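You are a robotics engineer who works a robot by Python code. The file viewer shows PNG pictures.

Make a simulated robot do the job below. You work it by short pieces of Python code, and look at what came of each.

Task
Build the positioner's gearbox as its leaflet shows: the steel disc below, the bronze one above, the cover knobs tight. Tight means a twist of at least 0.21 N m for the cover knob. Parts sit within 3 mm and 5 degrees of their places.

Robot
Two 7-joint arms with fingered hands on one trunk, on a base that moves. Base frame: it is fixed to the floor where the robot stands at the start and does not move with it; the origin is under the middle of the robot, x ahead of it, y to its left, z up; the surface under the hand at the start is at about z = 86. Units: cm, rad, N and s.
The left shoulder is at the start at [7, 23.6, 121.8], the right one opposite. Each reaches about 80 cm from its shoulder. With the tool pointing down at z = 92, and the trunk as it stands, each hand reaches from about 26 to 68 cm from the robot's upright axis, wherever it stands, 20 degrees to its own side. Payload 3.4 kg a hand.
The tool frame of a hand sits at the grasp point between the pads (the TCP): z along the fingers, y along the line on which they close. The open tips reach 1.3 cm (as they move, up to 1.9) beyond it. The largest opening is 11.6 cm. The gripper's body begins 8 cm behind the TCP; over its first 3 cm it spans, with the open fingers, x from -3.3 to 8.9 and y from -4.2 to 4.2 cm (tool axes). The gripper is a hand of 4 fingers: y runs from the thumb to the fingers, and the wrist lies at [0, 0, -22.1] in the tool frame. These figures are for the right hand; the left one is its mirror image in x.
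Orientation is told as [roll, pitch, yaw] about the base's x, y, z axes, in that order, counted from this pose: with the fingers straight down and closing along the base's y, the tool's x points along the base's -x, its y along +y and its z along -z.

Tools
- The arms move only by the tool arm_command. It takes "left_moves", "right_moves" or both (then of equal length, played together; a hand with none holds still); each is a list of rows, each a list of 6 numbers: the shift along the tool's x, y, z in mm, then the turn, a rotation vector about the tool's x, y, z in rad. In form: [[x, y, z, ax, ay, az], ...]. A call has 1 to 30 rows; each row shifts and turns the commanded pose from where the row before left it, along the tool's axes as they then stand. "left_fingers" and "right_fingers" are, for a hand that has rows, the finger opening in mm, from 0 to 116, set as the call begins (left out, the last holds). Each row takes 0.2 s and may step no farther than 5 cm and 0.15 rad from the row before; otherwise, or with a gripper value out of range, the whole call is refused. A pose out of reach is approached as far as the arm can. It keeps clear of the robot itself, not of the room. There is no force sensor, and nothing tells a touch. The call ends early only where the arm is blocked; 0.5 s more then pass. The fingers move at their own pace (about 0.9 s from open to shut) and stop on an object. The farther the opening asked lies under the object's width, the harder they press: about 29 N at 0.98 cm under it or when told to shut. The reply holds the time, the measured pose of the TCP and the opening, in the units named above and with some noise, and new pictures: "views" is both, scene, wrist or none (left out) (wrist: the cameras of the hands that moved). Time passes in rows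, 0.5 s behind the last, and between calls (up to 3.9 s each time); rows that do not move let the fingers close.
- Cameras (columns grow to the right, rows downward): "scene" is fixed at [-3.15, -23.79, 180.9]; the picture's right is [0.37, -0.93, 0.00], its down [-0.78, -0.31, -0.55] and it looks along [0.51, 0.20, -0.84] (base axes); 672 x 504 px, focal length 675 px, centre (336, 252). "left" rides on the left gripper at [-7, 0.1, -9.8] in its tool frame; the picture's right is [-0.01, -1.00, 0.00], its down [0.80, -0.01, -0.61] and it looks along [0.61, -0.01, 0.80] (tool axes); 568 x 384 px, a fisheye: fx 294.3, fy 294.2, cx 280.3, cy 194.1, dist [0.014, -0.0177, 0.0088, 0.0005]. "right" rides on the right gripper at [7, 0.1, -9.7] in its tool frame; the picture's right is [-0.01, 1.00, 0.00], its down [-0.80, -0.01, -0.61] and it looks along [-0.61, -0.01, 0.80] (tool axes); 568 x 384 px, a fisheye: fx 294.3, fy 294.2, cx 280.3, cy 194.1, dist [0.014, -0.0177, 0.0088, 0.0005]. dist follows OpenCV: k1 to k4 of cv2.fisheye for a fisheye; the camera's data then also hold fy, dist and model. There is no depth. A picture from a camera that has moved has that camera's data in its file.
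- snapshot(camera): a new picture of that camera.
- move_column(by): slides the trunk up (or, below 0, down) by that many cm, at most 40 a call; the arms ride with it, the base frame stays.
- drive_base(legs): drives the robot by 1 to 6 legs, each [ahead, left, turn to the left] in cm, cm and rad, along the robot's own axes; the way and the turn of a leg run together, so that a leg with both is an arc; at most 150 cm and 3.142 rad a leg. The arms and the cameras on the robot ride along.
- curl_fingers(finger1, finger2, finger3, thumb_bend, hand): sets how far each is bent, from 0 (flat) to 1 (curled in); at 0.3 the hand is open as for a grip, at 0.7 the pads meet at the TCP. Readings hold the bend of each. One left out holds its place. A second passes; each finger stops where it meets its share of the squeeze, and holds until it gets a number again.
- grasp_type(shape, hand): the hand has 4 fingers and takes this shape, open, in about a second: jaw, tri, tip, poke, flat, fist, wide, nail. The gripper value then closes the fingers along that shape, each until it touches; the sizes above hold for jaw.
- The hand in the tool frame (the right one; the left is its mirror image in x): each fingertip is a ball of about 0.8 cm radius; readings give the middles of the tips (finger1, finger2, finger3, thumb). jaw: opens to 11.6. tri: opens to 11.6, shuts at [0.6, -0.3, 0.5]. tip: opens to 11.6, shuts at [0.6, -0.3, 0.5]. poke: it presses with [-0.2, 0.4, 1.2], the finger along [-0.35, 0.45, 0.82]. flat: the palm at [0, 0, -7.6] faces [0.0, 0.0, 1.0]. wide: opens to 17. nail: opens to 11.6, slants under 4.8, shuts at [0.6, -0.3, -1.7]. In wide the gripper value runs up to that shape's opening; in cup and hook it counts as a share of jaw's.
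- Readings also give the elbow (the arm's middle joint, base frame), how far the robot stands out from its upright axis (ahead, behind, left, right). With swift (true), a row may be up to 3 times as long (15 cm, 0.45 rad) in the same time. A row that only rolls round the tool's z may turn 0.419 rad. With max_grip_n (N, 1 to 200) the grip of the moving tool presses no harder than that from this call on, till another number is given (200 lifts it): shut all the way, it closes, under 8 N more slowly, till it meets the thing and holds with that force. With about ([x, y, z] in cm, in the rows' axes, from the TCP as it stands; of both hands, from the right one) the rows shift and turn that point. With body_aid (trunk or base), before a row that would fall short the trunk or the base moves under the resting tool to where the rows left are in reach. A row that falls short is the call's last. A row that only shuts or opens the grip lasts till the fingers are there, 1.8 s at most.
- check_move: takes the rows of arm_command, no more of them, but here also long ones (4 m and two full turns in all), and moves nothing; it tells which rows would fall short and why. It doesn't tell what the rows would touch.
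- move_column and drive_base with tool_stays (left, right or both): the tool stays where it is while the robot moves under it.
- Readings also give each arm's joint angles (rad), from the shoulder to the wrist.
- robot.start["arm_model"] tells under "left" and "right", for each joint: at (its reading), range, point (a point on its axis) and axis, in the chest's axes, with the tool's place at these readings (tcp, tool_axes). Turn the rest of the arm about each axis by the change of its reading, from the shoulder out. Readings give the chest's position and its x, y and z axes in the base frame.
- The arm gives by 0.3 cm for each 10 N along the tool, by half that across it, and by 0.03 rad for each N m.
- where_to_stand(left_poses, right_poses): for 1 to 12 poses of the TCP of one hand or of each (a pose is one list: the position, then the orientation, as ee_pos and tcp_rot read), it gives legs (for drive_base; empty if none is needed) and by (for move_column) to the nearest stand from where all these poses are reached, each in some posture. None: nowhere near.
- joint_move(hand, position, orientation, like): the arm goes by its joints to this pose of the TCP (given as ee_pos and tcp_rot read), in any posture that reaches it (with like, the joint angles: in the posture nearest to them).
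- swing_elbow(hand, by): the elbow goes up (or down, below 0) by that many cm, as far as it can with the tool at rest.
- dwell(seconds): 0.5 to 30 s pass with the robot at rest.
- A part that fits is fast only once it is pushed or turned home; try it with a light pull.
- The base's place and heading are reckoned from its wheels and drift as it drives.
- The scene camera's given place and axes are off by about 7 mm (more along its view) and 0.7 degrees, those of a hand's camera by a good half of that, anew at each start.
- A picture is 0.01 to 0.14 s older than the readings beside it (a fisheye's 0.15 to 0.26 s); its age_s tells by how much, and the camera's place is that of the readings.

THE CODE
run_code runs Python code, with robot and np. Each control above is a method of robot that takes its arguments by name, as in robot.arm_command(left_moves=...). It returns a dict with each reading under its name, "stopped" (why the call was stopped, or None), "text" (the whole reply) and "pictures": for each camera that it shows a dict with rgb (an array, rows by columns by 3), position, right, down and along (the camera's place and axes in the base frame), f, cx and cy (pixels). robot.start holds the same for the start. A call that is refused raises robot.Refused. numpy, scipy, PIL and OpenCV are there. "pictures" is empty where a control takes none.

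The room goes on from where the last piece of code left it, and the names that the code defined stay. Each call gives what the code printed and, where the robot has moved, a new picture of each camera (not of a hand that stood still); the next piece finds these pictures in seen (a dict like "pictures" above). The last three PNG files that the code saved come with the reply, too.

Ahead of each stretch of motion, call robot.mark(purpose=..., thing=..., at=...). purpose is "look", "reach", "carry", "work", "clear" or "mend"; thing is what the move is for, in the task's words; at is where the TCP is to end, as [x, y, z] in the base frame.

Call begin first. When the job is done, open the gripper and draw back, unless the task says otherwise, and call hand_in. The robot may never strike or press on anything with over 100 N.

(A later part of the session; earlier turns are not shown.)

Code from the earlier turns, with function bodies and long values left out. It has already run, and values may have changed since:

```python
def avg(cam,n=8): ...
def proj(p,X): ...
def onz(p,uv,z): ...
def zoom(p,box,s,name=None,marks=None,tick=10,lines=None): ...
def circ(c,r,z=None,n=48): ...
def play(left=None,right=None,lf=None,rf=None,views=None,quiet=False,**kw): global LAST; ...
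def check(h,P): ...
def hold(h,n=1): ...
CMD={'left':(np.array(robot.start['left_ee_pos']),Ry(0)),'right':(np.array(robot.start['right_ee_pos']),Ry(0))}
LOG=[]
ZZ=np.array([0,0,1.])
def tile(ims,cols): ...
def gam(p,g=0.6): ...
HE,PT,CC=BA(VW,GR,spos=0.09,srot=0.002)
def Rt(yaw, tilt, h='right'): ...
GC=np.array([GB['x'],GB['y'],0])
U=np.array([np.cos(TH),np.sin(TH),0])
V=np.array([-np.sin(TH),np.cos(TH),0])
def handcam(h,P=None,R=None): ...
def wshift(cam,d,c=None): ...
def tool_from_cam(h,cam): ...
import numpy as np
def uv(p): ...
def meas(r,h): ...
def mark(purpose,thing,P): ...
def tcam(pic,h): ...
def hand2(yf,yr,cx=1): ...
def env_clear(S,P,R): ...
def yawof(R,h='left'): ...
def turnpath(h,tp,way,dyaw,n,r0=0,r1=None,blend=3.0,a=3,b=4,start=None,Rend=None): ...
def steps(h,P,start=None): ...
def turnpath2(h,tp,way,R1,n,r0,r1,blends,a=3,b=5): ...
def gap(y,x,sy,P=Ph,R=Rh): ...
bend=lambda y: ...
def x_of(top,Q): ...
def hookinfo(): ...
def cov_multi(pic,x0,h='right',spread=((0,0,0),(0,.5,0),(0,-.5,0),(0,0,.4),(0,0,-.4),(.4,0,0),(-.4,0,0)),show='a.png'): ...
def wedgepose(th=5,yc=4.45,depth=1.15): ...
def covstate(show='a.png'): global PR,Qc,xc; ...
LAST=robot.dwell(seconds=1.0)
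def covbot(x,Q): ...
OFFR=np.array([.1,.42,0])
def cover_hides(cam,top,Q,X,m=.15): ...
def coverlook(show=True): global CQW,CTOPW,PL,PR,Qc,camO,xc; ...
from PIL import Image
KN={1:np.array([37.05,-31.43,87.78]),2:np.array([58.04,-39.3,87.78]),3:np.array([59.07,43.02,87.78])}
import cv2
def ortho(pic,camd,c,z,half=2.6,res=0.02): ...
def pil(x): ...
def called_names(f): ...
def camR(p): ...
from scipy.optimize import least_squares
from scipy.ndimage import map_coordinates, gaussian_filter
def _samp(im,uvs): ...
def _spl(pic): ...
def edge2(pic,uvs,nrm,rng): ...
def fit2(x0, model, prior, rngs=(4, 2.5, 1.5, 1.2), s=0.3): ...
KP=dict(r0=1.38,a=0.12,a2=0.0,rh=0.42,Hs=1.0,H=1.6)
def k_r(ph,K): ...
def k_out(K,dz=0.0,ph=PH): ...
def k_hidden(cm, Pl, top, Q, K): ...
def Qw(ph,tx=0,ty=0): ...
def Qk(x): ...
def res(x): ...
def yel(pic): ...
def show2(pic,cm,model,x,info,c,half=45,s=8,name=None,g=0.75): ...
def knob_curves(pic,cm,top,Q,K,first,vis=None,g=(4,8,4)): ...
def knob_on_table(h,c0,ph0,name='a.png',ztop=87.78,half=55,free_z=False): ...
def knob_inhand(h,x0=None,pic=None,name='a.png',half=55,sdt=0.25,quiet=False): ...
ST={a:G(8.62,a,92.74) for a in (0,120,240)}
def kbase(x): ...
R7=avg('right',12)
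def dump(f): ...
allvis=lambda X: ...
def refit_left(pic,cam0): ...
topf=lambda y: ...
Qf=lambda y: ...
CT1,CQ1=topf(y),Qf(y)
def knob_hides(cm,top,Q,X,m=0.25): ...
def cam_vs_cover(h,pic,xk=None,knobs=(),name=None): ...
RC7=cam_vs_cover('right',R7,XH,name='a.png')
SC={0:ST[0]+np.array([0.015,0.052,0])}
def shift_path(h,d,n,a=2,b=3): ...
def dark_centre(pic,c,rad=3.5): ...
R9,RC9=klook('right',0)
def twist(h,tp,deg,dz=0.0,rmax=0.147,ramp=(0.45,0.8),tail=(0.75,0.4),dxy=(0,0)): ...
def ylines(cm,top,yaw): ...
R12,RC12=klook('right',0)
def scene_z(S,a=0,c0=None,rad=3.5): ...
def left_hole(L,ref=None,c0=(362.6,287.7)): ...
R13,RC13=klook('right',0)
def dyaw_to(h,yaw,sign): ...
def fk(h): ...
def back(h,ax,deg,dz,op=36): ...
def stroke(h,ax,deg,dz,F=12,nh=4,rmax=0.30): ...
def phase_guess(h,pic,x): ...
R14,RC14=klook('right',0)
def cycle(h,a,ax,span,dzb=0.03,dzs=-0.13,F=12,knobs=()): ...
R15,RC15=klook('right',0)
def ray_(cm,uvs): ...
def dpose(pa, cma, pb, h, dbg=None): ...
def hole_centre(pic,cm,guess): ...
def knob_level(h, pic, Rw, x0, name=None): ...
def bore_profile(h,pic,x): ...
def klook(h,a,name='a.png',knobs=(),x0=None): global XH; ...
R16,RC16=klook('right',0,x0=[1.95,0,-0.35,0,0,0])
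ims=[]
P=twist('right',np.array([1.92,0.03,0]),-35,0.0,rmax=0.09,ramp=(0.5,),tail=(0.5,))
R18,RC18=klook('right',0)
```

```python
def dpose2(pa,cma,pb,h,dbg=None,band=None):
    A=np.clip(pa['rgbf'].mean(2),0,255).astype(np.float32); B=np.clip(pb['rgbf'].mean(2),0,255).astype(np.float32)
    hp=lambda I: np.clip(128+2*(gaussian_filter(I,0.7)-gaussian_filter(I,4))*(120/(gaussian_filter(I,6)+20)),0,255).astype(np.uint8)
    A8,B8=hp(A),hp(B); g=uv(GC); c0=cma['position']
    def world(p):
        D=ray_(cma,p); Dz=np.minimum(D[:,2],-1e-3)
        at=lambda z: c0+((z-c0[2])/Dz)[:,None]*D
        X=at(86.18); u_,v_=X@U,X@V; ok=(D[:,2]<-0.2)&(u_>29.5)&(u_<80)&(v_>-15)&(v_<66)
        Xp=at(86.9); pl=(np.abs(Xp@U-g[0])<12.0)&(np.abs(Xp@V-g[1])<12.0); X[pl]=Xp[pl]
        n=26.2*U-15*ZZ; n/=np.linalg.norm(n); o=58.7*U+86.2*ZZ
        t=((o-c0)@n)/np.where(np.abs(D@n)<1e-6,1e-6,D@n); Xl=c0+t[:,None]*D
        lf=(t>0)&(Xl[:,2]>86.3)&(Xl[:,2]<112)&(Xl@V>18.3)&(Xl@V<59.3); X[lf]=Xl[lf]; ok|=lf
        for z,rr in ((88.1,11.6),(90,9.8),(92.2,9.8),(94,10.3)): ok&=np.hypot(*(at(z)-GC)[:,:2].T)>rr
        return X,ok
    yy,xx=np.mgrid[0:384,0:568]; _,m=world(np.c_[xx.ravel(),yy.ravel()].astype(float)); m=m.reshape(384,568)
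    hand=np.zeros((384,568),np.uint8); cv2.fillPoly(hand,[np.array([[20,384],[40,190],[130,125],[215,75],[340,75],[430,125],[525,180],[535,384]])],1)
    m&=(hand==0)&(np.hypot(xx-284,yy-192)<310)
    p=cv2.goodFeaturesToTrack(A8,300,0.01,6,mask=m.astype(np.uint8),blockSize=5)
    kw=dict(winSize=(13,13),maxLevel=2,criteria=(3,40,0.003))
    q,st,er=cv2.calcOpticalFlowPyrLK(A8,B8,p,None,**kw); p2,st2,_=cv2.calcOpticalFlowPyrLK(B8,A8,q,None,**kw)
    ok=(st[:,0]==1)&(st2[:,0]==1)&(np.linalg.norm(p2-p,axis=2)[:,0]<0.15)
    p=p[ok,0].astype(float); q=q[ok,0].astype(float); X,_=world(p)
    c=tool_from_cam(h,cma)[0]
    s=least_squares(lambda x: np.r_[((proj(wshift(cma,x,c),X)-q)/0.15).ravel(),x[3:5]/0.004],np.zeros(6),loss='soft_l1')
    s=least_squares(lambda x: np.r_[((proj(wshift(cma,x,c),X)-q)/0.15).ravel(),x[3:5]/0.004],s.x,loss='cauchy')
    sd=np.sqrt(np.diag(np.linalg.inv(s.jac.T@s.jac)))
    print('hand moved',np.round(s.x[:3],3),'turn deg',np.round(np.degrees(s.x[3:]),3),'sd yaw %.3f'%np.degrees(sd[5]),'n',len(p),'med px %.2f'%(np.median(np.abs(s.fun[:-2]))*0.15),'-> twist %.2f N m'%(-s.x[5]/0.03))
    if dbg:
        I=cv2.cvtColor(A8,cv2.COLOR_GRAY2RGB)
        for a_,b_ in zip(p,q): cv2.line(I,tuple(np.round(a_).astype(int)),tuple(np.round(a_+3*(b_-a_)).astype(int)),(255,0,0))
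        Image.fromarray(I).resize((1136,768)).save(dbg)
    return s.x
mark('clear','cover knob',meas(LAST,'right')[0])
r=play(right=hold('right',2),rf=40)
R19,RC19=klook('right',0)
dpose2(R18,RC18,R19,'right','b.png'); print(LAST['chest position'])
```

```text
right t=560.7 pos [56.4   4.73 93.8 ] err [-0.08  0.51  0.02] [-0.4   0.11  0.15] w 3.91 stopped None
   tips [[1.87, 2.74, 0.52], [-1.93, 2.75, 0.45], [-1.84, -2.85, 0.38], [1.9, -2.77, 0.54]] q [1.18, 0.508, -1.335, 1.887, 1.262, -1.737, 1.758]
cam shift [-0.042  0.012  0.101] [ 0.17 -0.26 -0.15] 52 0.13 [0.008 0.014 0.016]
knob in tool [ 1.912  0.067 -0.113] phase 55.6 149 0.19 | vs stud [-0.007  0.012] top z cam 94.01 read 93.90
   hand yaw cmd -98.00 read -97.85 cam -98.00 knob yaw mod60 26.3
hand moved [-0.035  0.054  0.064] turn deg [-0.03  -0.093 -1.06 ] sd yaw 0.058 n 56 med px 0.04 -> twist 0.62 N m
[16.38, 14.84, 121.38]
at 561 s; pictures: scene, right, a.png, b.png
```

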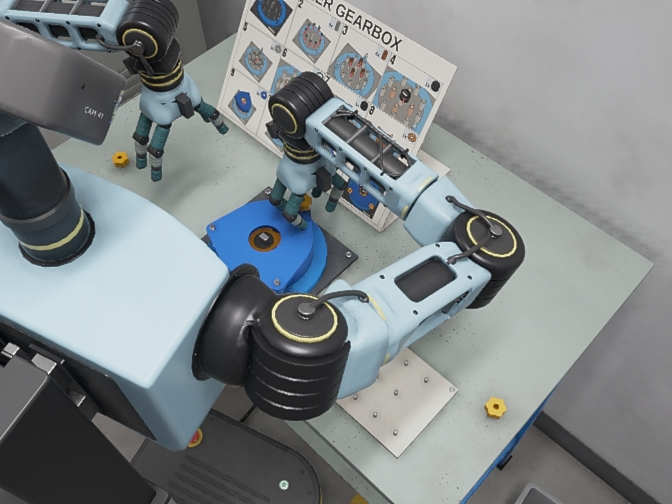

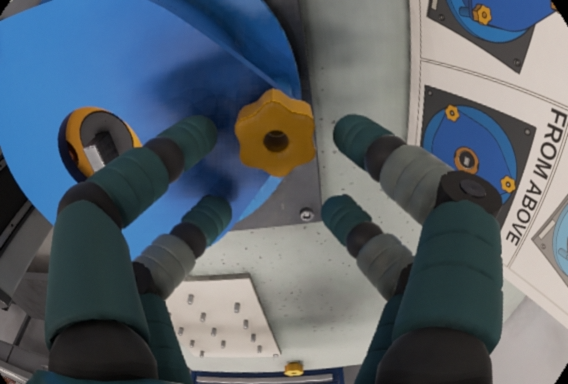

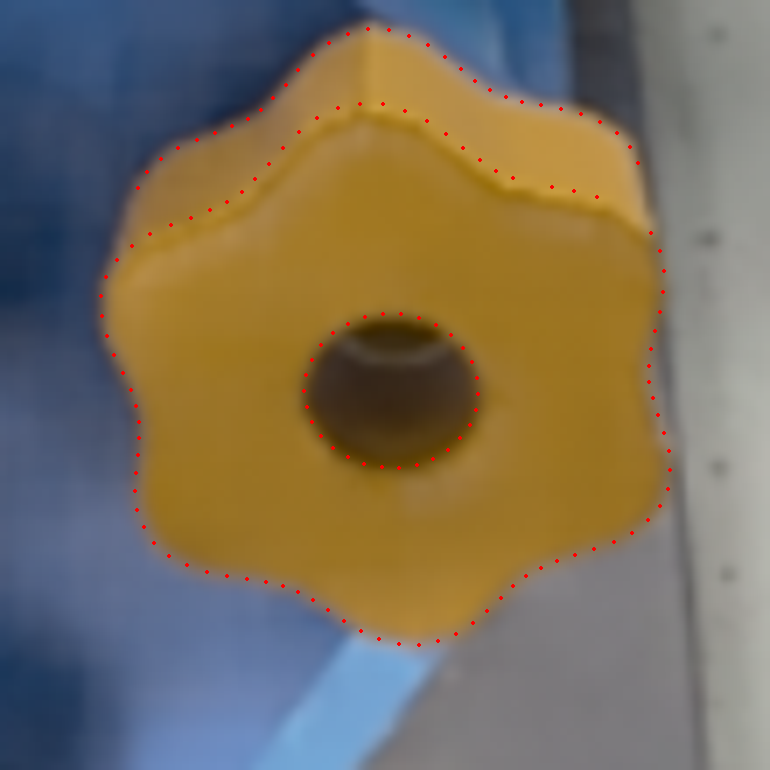

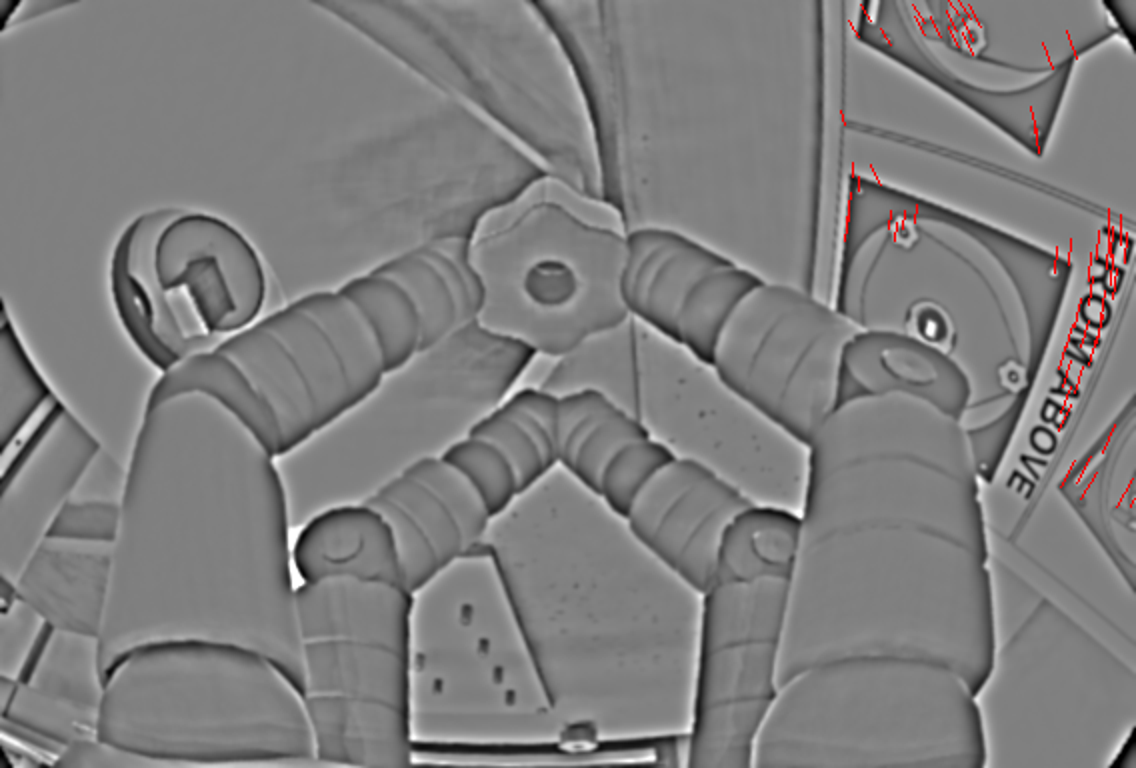

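```python
E=np.array([e['left_elbow'] for e in LOG if 'left_elbow' in e]); T=np.array([e['left_ee_pos'] for e in LOG if 'left_ee_pos' in e])
print('left elbow max y',E[np.argmax(E[:,1])],' left tcp max y',T[np.argmax(T[:,1])])
E=np.array([e['right_elbow'] for e in LOG if 'right_elbow' in e]); print('right elbow min y',E[np.argmin(E[:,1])])
S20=avg('scene',8)
zoom(gam(S20,0.7),(0,0,280,210),4,'a.png',tick=20)
st=robot.start['pictures']
print(st.keys())
Image.fromarray(st['scene']['rgb']).resize((1344,1008)).save('b.png')
L20=avg('left',8); Image.fromarray(L20['rgb']).resize((1136,768)).save('c.png')
```

```text
left elbow max y [ 45.13  60.97 120.68]  left tcp max y [72.89 39.58 87.45]
right elbow min y [ 24.69 -34.65 120.54]
dict_keys(['scene', 'right', 'left'])
at 561 s; pictures: a.png, b.png, c.png
```

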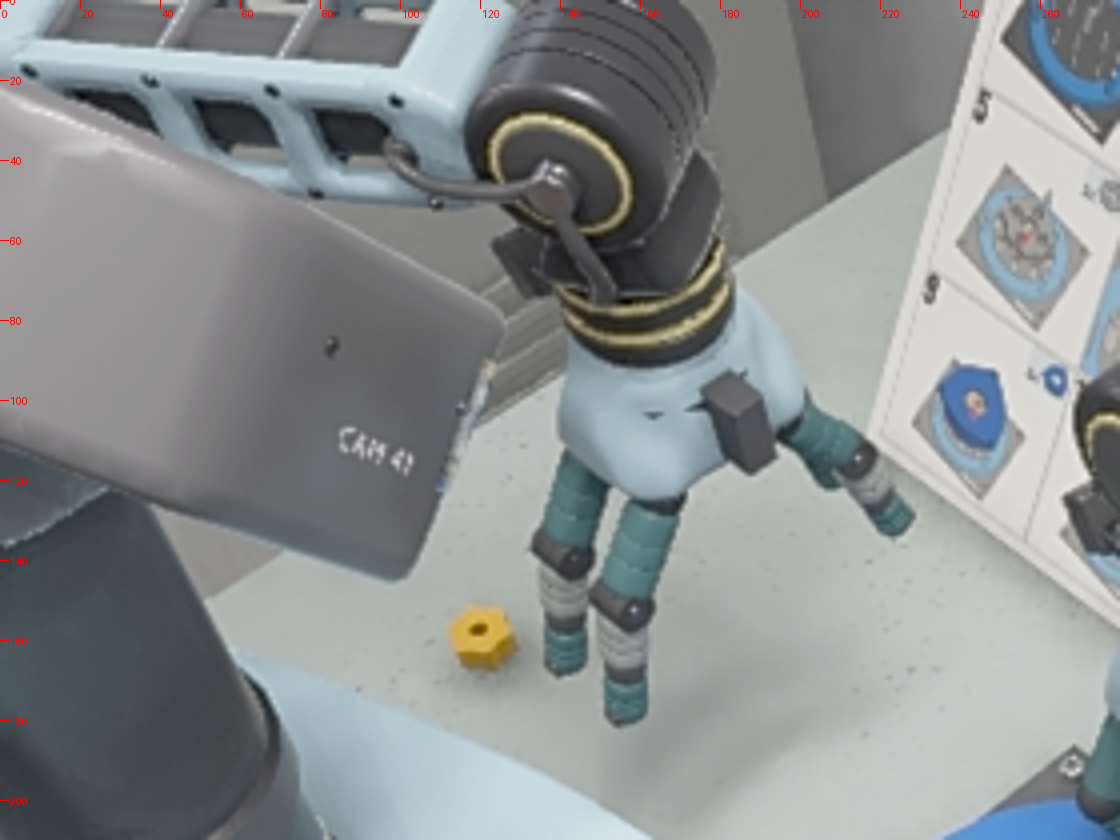

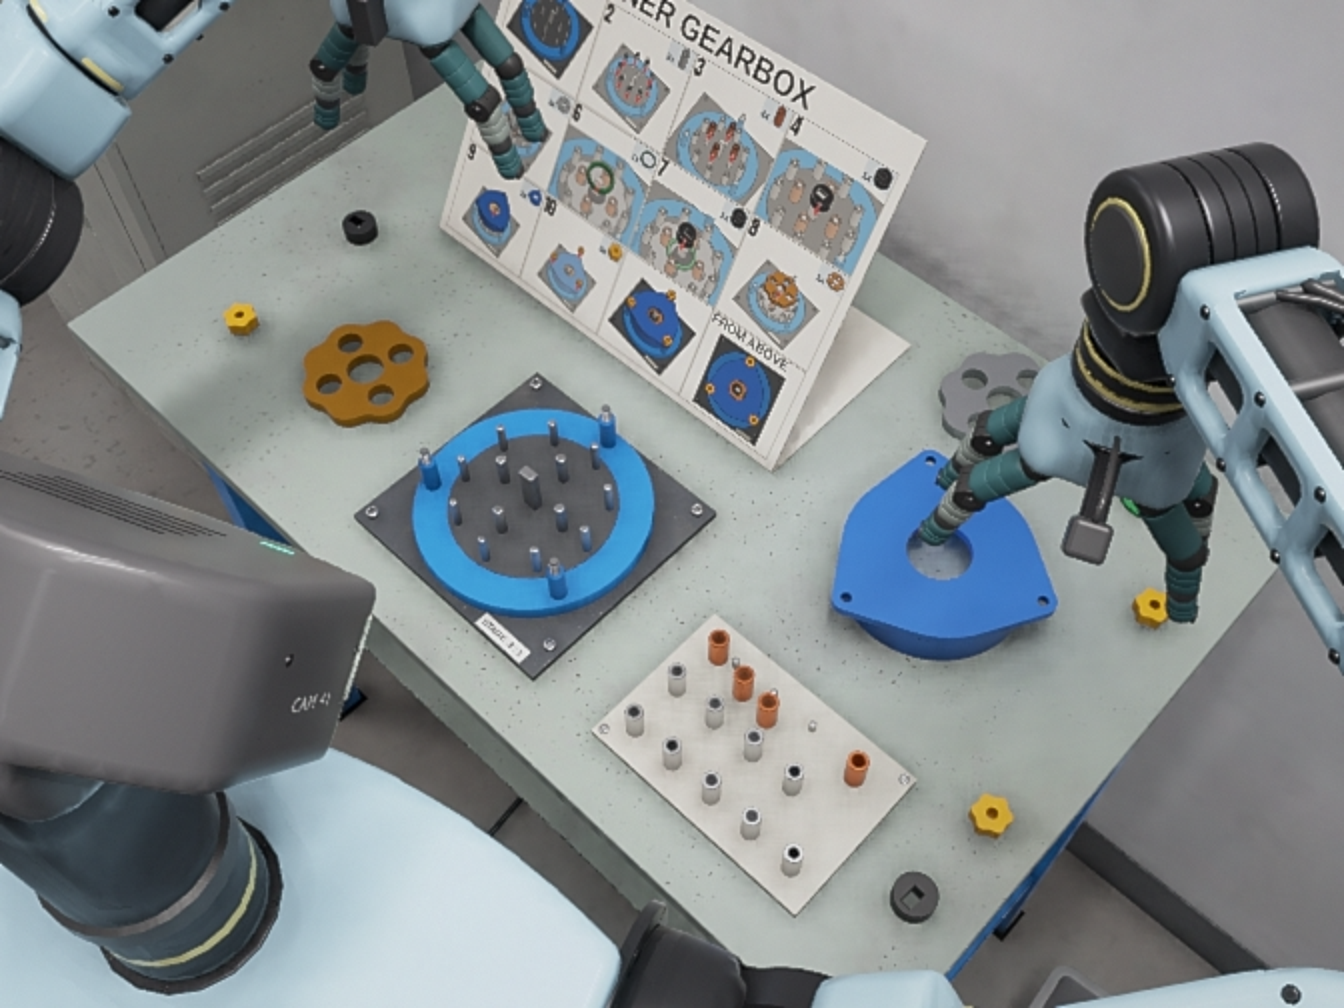

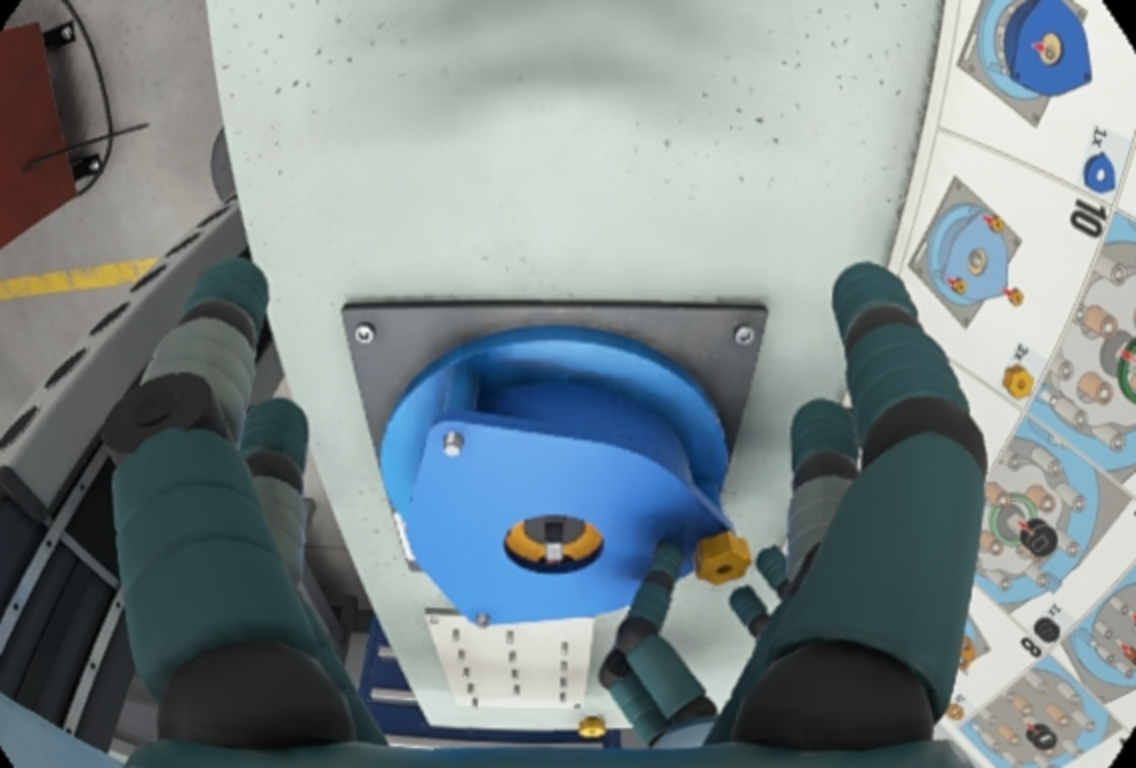

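```python
for q in ((44,146),(57,140),(30,160)):
    X=onz(CC[0],q,0); print(np.round(X,0),np.round(uv(X),0))
K1,K3=KN[1],KN[3]
TPR=np.array([1.9,0,0.]); TPL=np.array([-1.9,0,0.])
OFFL2=np.array([-0.05,0.39,-0.11])
n=24
pr,Rr=CMD['right']; br=pr+Rr@TPR
hovR=np.array([K1[0],K1[1],92.0])-OFFR
PR_=turnpath('right',TPR,[br+np.array([0,0,5.5]),hovR+np.array([2.5,5,4.0]),hovR],157,n,3,n-1,3.0,4,5)
pl,Rl=CMD['left']
hovL=np.array([K3[0],K3[1],92.0])-OFFL2
PL_=turnpath2('left',TPL,[hovL+np.array([0,-3,4.0]),hovL],Rt(130,0),14,0,13,[4.0],a=4,b=5)
PL_=PL_+[PL_[-1]]*(n-14)
for (p,R),(p2,R2) in zip(PR_,PL_): print(np.round(uv(p+R@TPR),1),round(p[2],1),round(yawof(R,'right')),np.round(env_clear(hand2((2.8,2.8),(2.8,2.8),1),p+OFFR,R)[0],1),'|',np.round(uv(p2+R2@TPL),1),round(p2[2],1),round(yawof(R2,'left')),np.round(env_clear(hand2((6.6,6.6),(6.6,6.6),-1),p2,R2)[0],1))
print(steps('right',PR_),steps('left',PL_)); print(check('right',PR_)); print(check('left',PL_))
```

```text
[114. 134.   0.] [ 53. 168.]
[118. 132.   0.] [ 58. 167.]
[106. 135.  -0.] [ 46. 166.]
[50.7 27.6] 94.1 -98 7.3 | [41.8 47.1] 100.9 91 15.1
[50.7 27.6] 95.0 -98 7.7 | [41.7 47.8] 100.7 94 14.9
[50.7 27.6] 96.6 -98 8.5 | [41.4 48.9] 100.2 97 14.7
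[50.6 26.8] 98.5 27 8.0 | [41.1 50.4] 99.6 101 14.6
[50.4 24.4] 99.0 42 8.5 | [40.7 52.2] 98.9 105 14.4
[50.1 22. ] 98.8 -179 12.4 | [40.3 54. ] 98.2 108 14.3
[49.9 19.5] 98.6 -39 8.7 | [40.  55.8] 97.5 112 14.2
[49.6 17.1] 98.3 101 10.4 | [39.6 57.5] 96.7 115 14.1
[49.3 14.6] 98.1 -119 11.7 | [39.1 59.1] 95.6 119 13.9
[49.1 12.1] 97.9 20 11.0 | [38.8 60.3] 94.5 123 13.7
[48.8  9.7] 97.7 160 13.5 | [38.4 61.2] 93.5 126 13.5
[48.5  7.2] 97.5 -60 13.7 | [38.2 61.7] 92.7 129 13.4
[48.3  4.8] 97.3 80 14.1 | [38.1 62.1] 92.3 130 13.4
[48.   2.3] 97.0 -141 18.3 | [38.  62.2] 92.1 130 13.4
[47.8 -0.2] 96.8 -1 17.3 | [38.  62.2] 92.1 130 13.4
[47.5 -2.6] 96.6 139 20.5 | [38.  62.2] 92.1 130 13.4
[47.2 -5.1] 96.4 -81 24.2 | [38.  62.2] 92.1 130 13.4
[47.  -7.5] 96.1 58 24.7 | [38.  62.2] 92.1 130 13.4
[46.8 -9.9] 95.4 -162 28.0 | [38.  62.2] 92.1 130 13.4
[ 46.6 -11.9] 94.3 -22 27.8 | [38.  62.2] 92.1 130 13.4
[ 46.5 -13.3] 93.3 118 27.6 | [38.  62.2] 92.1 130 13.4
[ 46.4 -14.3] 92.6 133 28.6 | [38.  62.2] 92.1 130 13.4
[ 46.4 -14.9] 92.1 -103 30.8 | [38.  62.2] 92.1 130 13.4
[ 46.4 -15.1] 92.0 -103 30.9 | [38.  62.2] 92.1 130 13.4
(np.float64(6.045160969365633), np.float64(2.4390369150426428)) (np.float64(1.9684876785041594), np.float64(0.06346651825433937))
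Traceback (most recent call last):
  File "code276", line 16, in <module>
    print(steps('right',PR_),steps('left',PL_)); print(check('right',PR_)); print(check('left',PL_))
                                                       ~~~~~^^^^^^^^^^^^^
Refused: row 15 goes too far
at 561 s; pictures: scene
```

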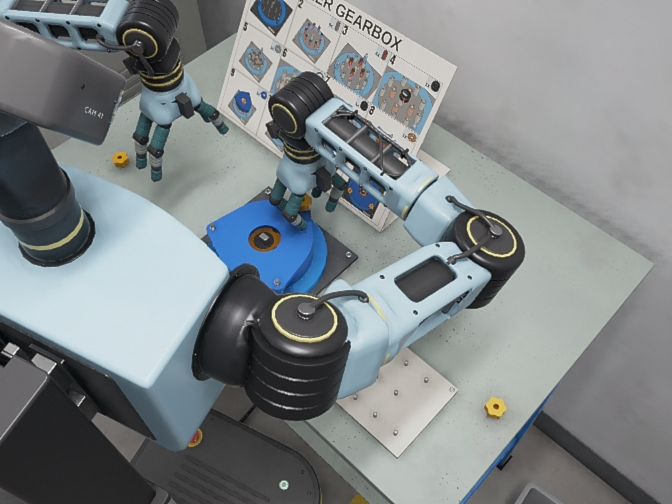

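```python
PR_=turnpath('right',TPR,[br+np.array([0,0,5.5]),hovR+np.array([2.5,5,4.0]),hovR],np.radians(157),n,2,n,3.0,4,5)
PL_=turnpath2('left',TPL,[hovL+np.array([0,-3,4.0]),hovL],Rt(130,0),18,0,17,[4.0],a=4,b=5)
PL_=PL_+[PL_[-1]]*(n-18)
for (p,R),(p2,R2) in zip(PR_,PL_): print(np.round(uv(p+R@TPR),1),round(p[2],1),round(yawof(R,'right')),np.round(env_clear(hand2((2.8,2.8),(2.8,2.8),1),p+OFFR,R)[0],1),'|',np.round(uv(p2+R2@TPL),1),round(p2[2],1),round(yawof(R2,'left')))
print(steps('right',PR_),steps('left',PL_)); print(check('right',PR_)); print(check('left',PL_))
```

```text
[50.7 27.6] 94.1 -98 7.3 | [41.8 47. ] 100.9 91
[50.7 27.6] 95.0 -98 7.7 | [41.7 47.5] 100.8 93
[50.7 27.6] 96.6 -96 8.5 | [41.6 48.3] 100.5 95
[50.6 26.8] 98.5 -90 9.5 | [41.3 49.4] 100.0 98
[50.4 24.4] 99.0 -82 9.5 | [41.1 50.6] 99.5 101
[50.1 22. ] 98.8 -74 9.3 | [40.8 51.9] 99.0 103
[49.9 19.5] 98.6 -67 9.2 | [40.5 53.1] 98.6 106
[49.6 17.1] 98.3 -59 9.3 | [40.3 54.4] 98.1 109
[49.3 14.6] 98.1 -51 9.7 | [40.  55.6] 97.6 111
[49.1 12.1] 97.9 -43 10.4 | [39.7 56.9] 97.0 114
[48.8  9.7] 97.7 -35 11.4 | [39.4 58. ] 96.4 117
[48.5  7.2] 97.5 -27 12.6 | [39.1 59.1] 95.6 119
[48.3  4.8] 97.3 -20 14.0 | [38.8 60.1] 94.7 122
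[48.   2.3] 97.0 -12 15.6 | [38.5 60.9] 93.8 125
[47.8 -0.2] 96.8 -4 17.4 | [38.3 61.5] 93.1 127
[47.5 -2.6] 96.6 4 19.2 | [38.2 61.9] 92.5 129
[47.2 -5.1] 96.4 12 21.3 | [38.1 62.1] 92.2 130
[47.  -7.5] 96.1 20 23.4 | [38.  62.2] 92.1 130
[46.8 -9.9] 95.4 28 25.4 | [38.  62.2] 92.1 130
[ 46.6 -11.9] 94.3 35 27.1 | [38.  62.2] 92.1 130
[ 46.5 -13.3] 93.3 43 28.4 | [38.  62.2] 92.1 130
[ 46.4 -14.3] 92.6 51 29.5 | [38.  62.2] 92.1 130
[ 46.4 -14.9] 92.1 57 30.2 | [38.  62.2] 92.1 130
[ 46.4 -15.1] 92.0 59 30.4 | [38.  62.2] 92.1 130
(np.float64(2.4188558286143733), np.float64(0.13700834628155542)) (np.float64(1.3868091077925475), np.float64(0.046542113386515566))
every row is in reach
right fingertips at the last pose, as now bent (base frame): [[35.8, -28.7, 91.6], [38.9, -26.5, 91.7], [42.2, -30.9, 91.7], [39.2, -33.2, 91.6]]
every row is in reach
left fingertips at the last pose, as now bent (base frame): [[52.5, 41.5, 91.5], [53.7, 37.9, 91.6], [66.4, 42.0, 91.5], [65.1, 45.6, 91.6]]
at 561 s; pictures: scene
```

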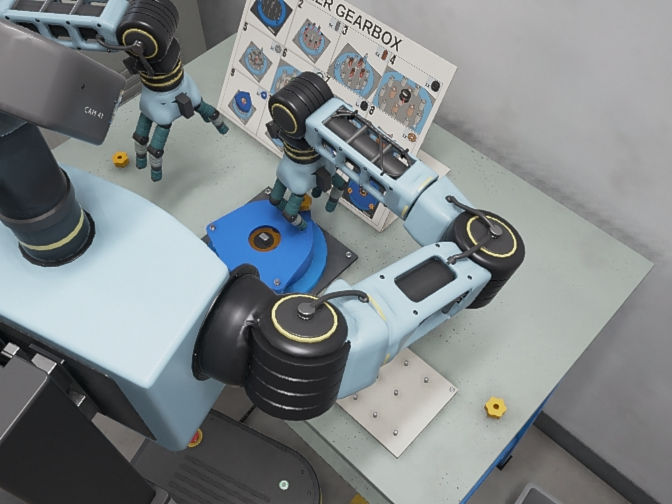

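```python
mark('reach','cover knob',np.array([K1[0],K1[1],87.6])-Rt(59,0)@TPR)
r=play(left=PL_+[PL_[-1]],right=PR_+[PR_[-1]],lf=40,max_grip_n=12)
def knob_on_table(h,c0,ph0,name='a.png',ztop=87.78,half=45):
    pic=avg(h,12); Pm,Rm=meas(LAST,h); cm=handcam(h,Pm,Rm)
    mod=lambda x,first: knob_curves(pic,cm,x[:3],Qw(x[3]),KP,first)
    best=None
    for d in ((0,0),(0.25,0),(-0.25,0),(0,0.25),(0,-0.25)):
        x,info=fit2(np.r_[c0[0]+d[0],c0[1]+d[1],ztop,ph0],mod,lambda x:[(x[2]-ztop)/0.1],rngs=(5,3,2,1.5,1.2))
        if best is None or info['n']/(0.2+info['med'])>best[1]['n']/(0.2+best[1]['med']): best=(x,info)
    x,info=best
    show2(pic,cm,mod,x,info,x[:3],name=name,s=7,half=half)
    print(h,'knob',np.round(x[:3],2),'phase',round(np.degrees(x[3]),1),'n',info['n'],round(info['med'],2),'| tool',np.round(Rm.T@(x[:3]-Pm),2),'yaw',round(yawof(Rm,h),1))
    return x
XK1=knob_on_table('right',K1,np.radians(-1),'a.png')
XK3=knob_on_table('left',K3,np.radians(10),'b.png')
```

```text
left t=565.9 pos [59.7  41.21 92.03] err [ 0.02  0.39 -0.08] [-0.17 -0.23 -0.04] w 4.02 stopped None
   tips [[-1.93, 2.8, 0.46], [1.89, 2.76, 0.4], [1.92, -2.74, 0.43], [-1.88, -2.76, 0.36]] q [1.358, 1.281, -1.606, 2.028, -1.709, 1.375, 1.152]
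right t=565.9 pos [ 38.49 -30.26  91.95] err [ 0.    0.46 -0.05] [-0.06 -0.11 -0.15] w 3.9 stopped None
   tips [[1.87, 2.74, 0.52], [-1.93, 2.75, 0.45], [-1.84, -2.85, 0.38], [1.9, -2.77, 0.54]] q [0.991, 2.023, -1.381, 2.334, 1.497, -1.18, -1.943]
right knob [ 37.16 -31.57  87.43] phase 0.4 n 146 0.13 | tool [ 1.84 -0.27  4.52] yaw 58.9
left knob [59.05 42.99 87.64] phase 8.7 n 149 0.16 | tool [-1.91  0.1   4.38] yaw 130.0
at 566 s; pictures: scene, right, left, a.png, b.png
```

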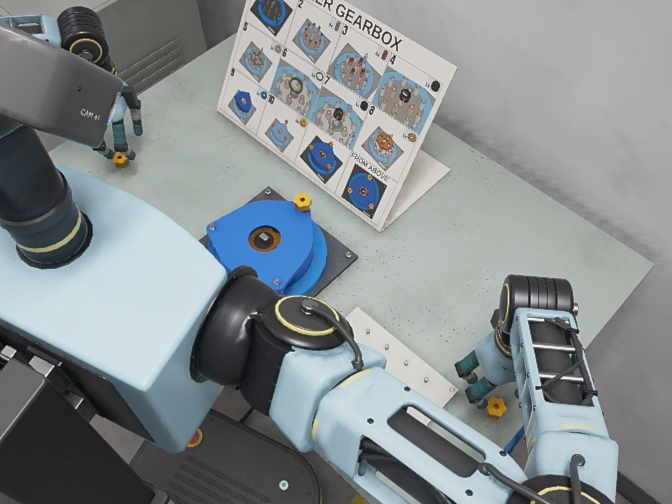

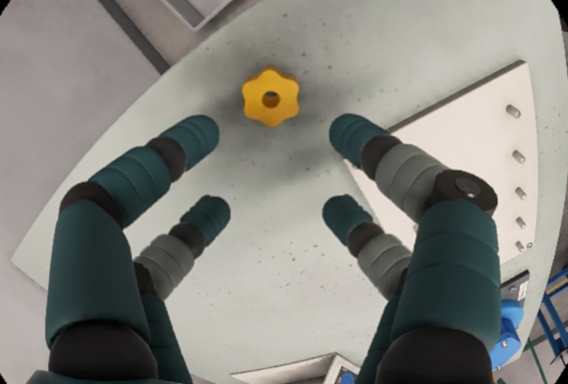

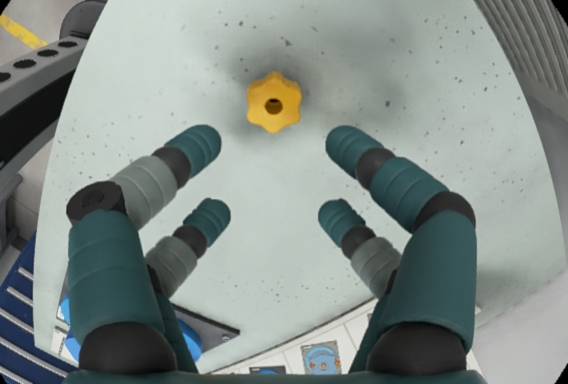

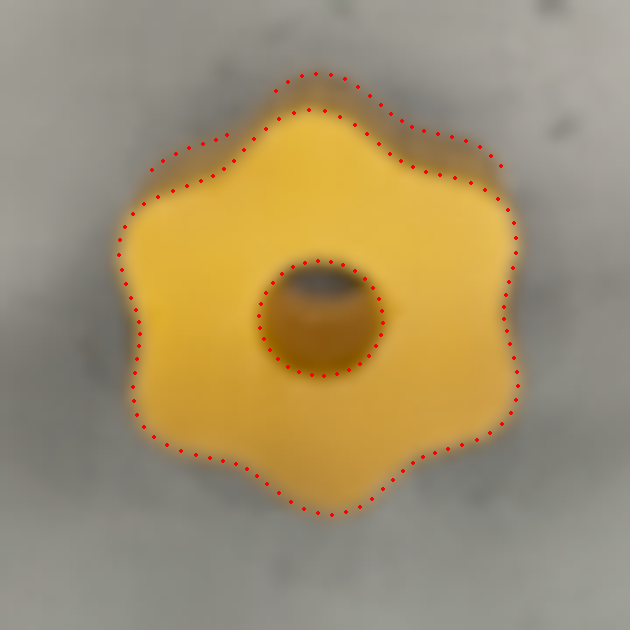

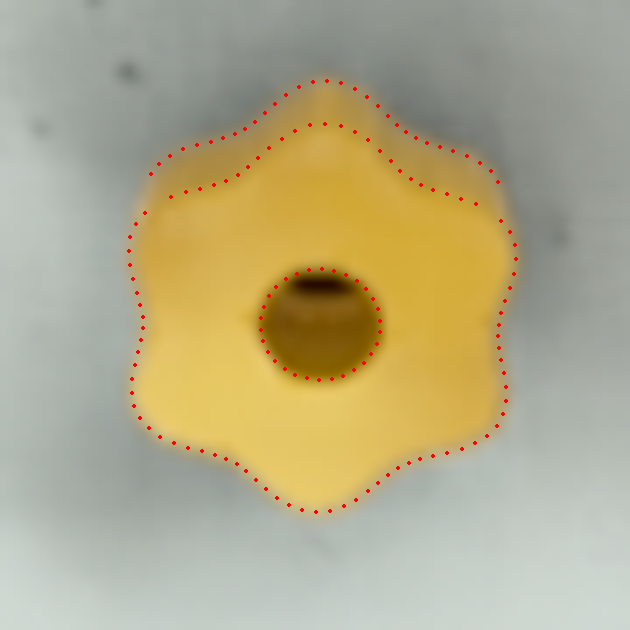

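```python
def down_to_knob(h,xk,tp,yaw,ztool=-0.08):
    Pm,Rm=meas(LAST,h); off=Pm-CMD[h][0]
    goal=np.array([xk[0],xk[1],xk[2]+ztool])-off
    P=turnpath2(h,tp,[goal],Rt(yaw,0),6,0,4,[],a=2,b=4)
    return play(**{h:P+[P[-1]]})
r=down_to_knob('right',XK1,TPR,60)
pic=avg('right',12); x,info=knob_level('right',pic,CMD['right'][1],np.array([1.9,0,-0.08]),'a.png'); print(np.round(x[:3],2),np.degrees(x[5]),info['n'])
```

```text
right t=567.5 pos [ 38.8  -30.49  87.33] err [ 0.13  0.4  -0.07] [-0.13 -0.02 -0.  ] w 3.9 stopped None
   tips [[1.87, 2.74, 0.52], [-1.93, 2.75, 0.45], [-1.84, -2.85, 0.38], [1.9, -2.77, 0.54]] q [0.935, 1.934, -1.475, 2.267, 1.384, -1.066, -1.916]
[ 1.68  0.26 -0.22] 1.6479817084643558 149
at 568 s; pictures: scene, right, a.png
```

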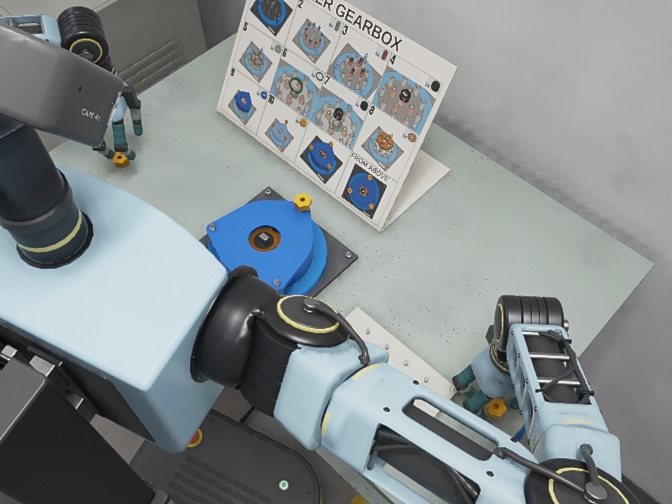

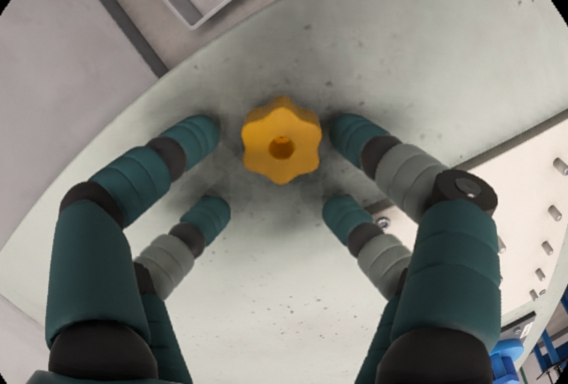

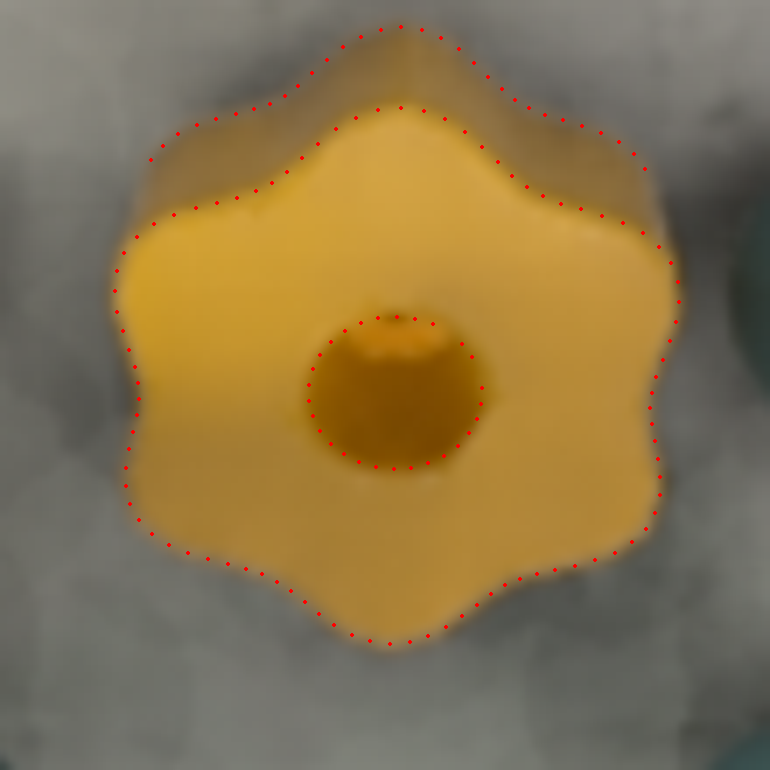

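```python
def pinch(h,x,F=12,gain=0.8,zt=-0.15):
    sx=1 if h=='right' else -1
    d=np.array([x[0]-1.89*sx,x[1]-0.04,x[2]-zt])*gain
    d[np.abs(d)<0.05]=0
    p0,R0_=CMD[h]; P=[(p0+R0_@d,R0_)]*8
    r=play(**{h:P,fk(h):0},max_grip_n=F)
    return knob_inhand(h,np.array([1.89*sx,0.05,zt-0.05,0,0,x[5]]))
XH=pinch('right',x)
```

```text
right t=569.7 pos [ 38.76 -30.26  87.5 ] err [0.05 0.39 0.04] [-0.03  0.05 -0.  ] w 1.59 stopped None
   tips [[1.88, 2.01, 0.5], [-1.91, 0.71, 0.37], [-1.91, -0.71, 0.42], [1.81, -1.96, 0.48]] q [0.934, 1.932, -1.473, 2.274, 1.381, -1.068, -1.908]
right knob top in tool [ 1.882  0.008 -0.209] tilt [ 0.  -0.4] phase 0.5 base [1.87 0.01 1.39] sd [0.004 0.002 0.008] [0.23 0.15 0.15] 149 0.11
at 570 s; pictures: scene, right, a.png
```

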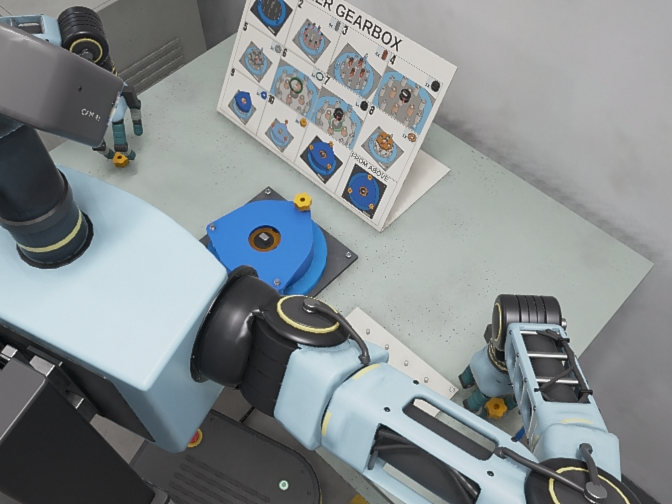

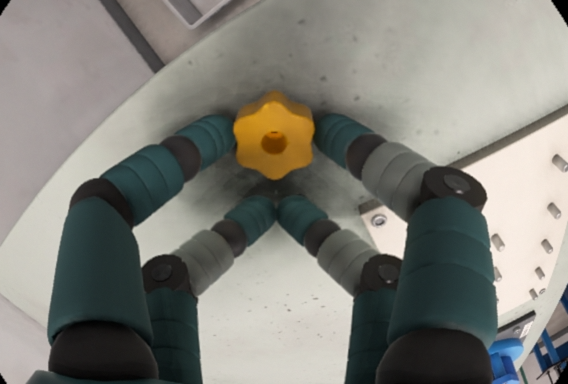

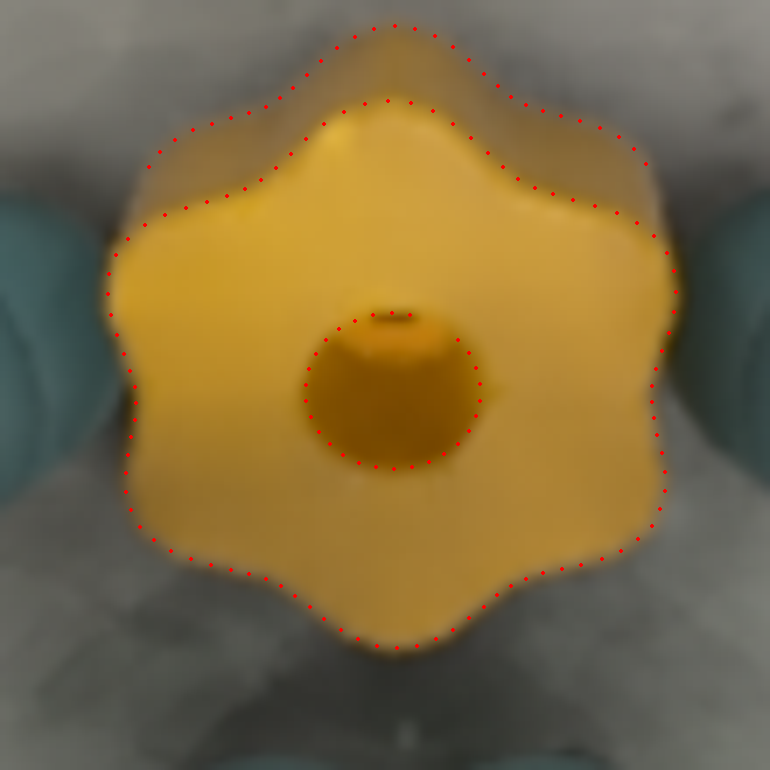

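```python
TB=kbase(XH); TB[1]=0.03
p0,R0_=CMD['right']; b0=p0+R0_@TB
hov=ST[120]+np.array([0,0,5.7])-OFFR
way=[b0+np.array([0.6,0.8,8.0]), np.array([49.0,-9,99.0]), hov+np.array([0.5,-6,1.0]), hov]
P=turnpath('right',TB,way,np.radians(132),26,2,25,5.0,4,5)
for p,R in P: print(np.round(p,1),np.round(uv(p+R@TB),1),round((p+R@TB)[2],1),round(yawof(R,'right')))
print(steps('right',P)); print(check('right',P))
pe,Re=P[-1]; sv=CMD['right']
CMD['right']=(pe+np.array([0,0,-6.2]),Re); P2=twist('right',TB,-332,0,rmax=0.5); CMD['right']=sv
print(check('right',[P[5],P[10],P[15],P[20],P[-1]]+P2))
```

```text
[ 38.7 -30.6  87.8] [ 46.6 -14.9] 86.4 60
[ 38.8 -30.5  88.8] [ 46.6 -14.7] 87.4 60
[ 38.9 -30.3  90.5] [ 46.7 -14.5] 89.1 62
[ 39.1 -29.7  92.8] [ 46.8 -13.9] 91.4 66
[ 39.7 -28.1  95. ] [ 46.9 -12.3] 93.6 73
[ 40.7 -25.8  96.2] [47.1 -9.9] 94.8 79
[ 41.7 -23.4  96.8] [47.3 -7.3] 95.4 85
[ 42.7 -20.9  97.3] [47.5 -4.6] 95.9 91
[ 43.8 -18.5  97.9] [47.7 -2. ] 96.5 98
[ 44.8 -16.   98.4] [47.9  0.7] 97.0 104
[ 45.8 -13.6  98.9] [48.1  3.4] 97.5 110
[ 46.8 -11.2  99.5] [48.3  6. ] 98.1 117
[47.6 -8.8 99.9] [48.3  8.7] 98.5 123
[ 48.1  -6.2 100.3] [47.9 11.4] 98.9 129
[ 48.2  -3.6 100.5] [47.2 14. ] 99.1 135
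[ 48.   -1.  100.5] [46.1 16.5] 99.1 142
[ 47.8   1.7 100.6] [45. 19.] 99.2 148
[ 47.6   4.3 100.6] [44.  21.5] 99.3 154
[ 47.5   6.8 100.7] [42.9 24. ] 99.3 161
[ 47.3   9.4 100.7] [41.8 26.5] 99.3 167
[ 47.1  12.  100.6] [40.6 29. ] 99.3 173
[ 46.9  14.2 100.4] [39.6 31.2] 99.1 179
[ 46.7  15.9 100.2] [38.7 32.9] 98.8 -174
[ 46.5  17.1 100. ] [38.1 34.1] 98.6 -170
[46.4 17.9 99.9] [37.8 34.8] 98.5 -168
[46.4 18.1 99.8] [37.6 35. ] 98.4 -168
(np.float64(2.746780564926778), np.float64(0.10970641012535831))
every row is in reach
right fingertips at the last pose, as now bent (base frame): [[47.9, 16.8, 99.4], [44.4, 18.7, 99.5], [44.7, 20.1, 99.5], [48.6, 20.7, 99.4]]
every row is in reach
right fingertips at the last pose, as now bent (base frame): [[48.9, 16.9, 93.2], [44.9, 16.9, 93.3], [44.5, 18.3, 93.3], [47.7, 20.7, 93.2]]
at 570 s; pictures: scene
```

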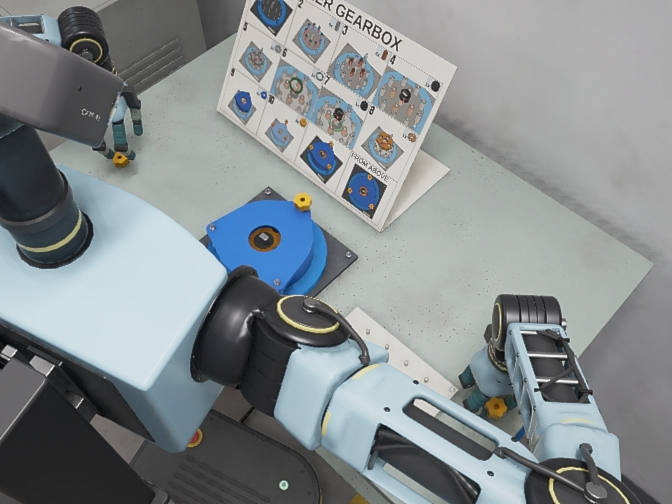

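```python
mark('carry','cover knob',ST[120]-Rt(192,0)@TB)
r=play(right=hold('right',1)+P+[P[-1]]*2)
KT={0:np.r_[SC[0][:2],93.97]}
R21=avg('right',12)
XH=knob_inhand('right',XH,pic=R21,name=None)
RC21=cam_vs_cover('right',R21,XH,knobs=[KT[0]],name='a.png')
def stud_view(h,pic,cm,a,S,name='b.png'):
    c=np.round(proj(cm,np.r_[S[:2],92.7])).astype(int)
    zoom(gam(pic,0.8),(c[0]-16,c[1]-16,c[0]+16,c[1]+16),28,name,lines=[proj(cm,circ(S,0.36,92.88)),proj(cm,circ(S,0.36,CT1[2]))],tick=2)
Pf,Rf=tool_from_cam('right',RC21)
print('knob base vs stud',np.round(Pf+Rf@kbase(XH)-ST[120],3),'axis',np.round(np.degrees((Rf@Qk(XH))[:2,2]),2))
stud_view('right',R21,RC21,120,ST[120])
stud_view('right',R7,RC7,0,SC[0],'c.png')
```

```text
right t=575.6 pos [46.5  18.6  99.72] err [ 0.08  0.47 -0.11] [-0.18 -0.02  0.06] w 1.44 stopped None
   tips [[1.89, 1.75, 0.43], [-1.85, 0.51, 0.36], [-1.83, -0.49, 0.47], [1.91, -1.92, 0.37]] q [1.408, 0.091, -1.463, 1.916, 1.466, -1.73, -2.81]
right knob top in tool [ 1.887 -0.019 -0.257] tilt [-0.  -0.1] phase -2.4 base [ 1.88 -0.02  1.34] sd [0.004 0.002 0.01 ] [0.24 0.17 0.18] 149 0.21
cam shift [-0.115  0.011  0.064] [-0.21  0.06 -0.05] 66 0.1 [0.028 0.018 0.021]
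knob base vs stud [-0.116  0.097  5.703] axis [0.16 0.41]
at 576 s; pictures: scene, right, a.png, b.png, c.png
```

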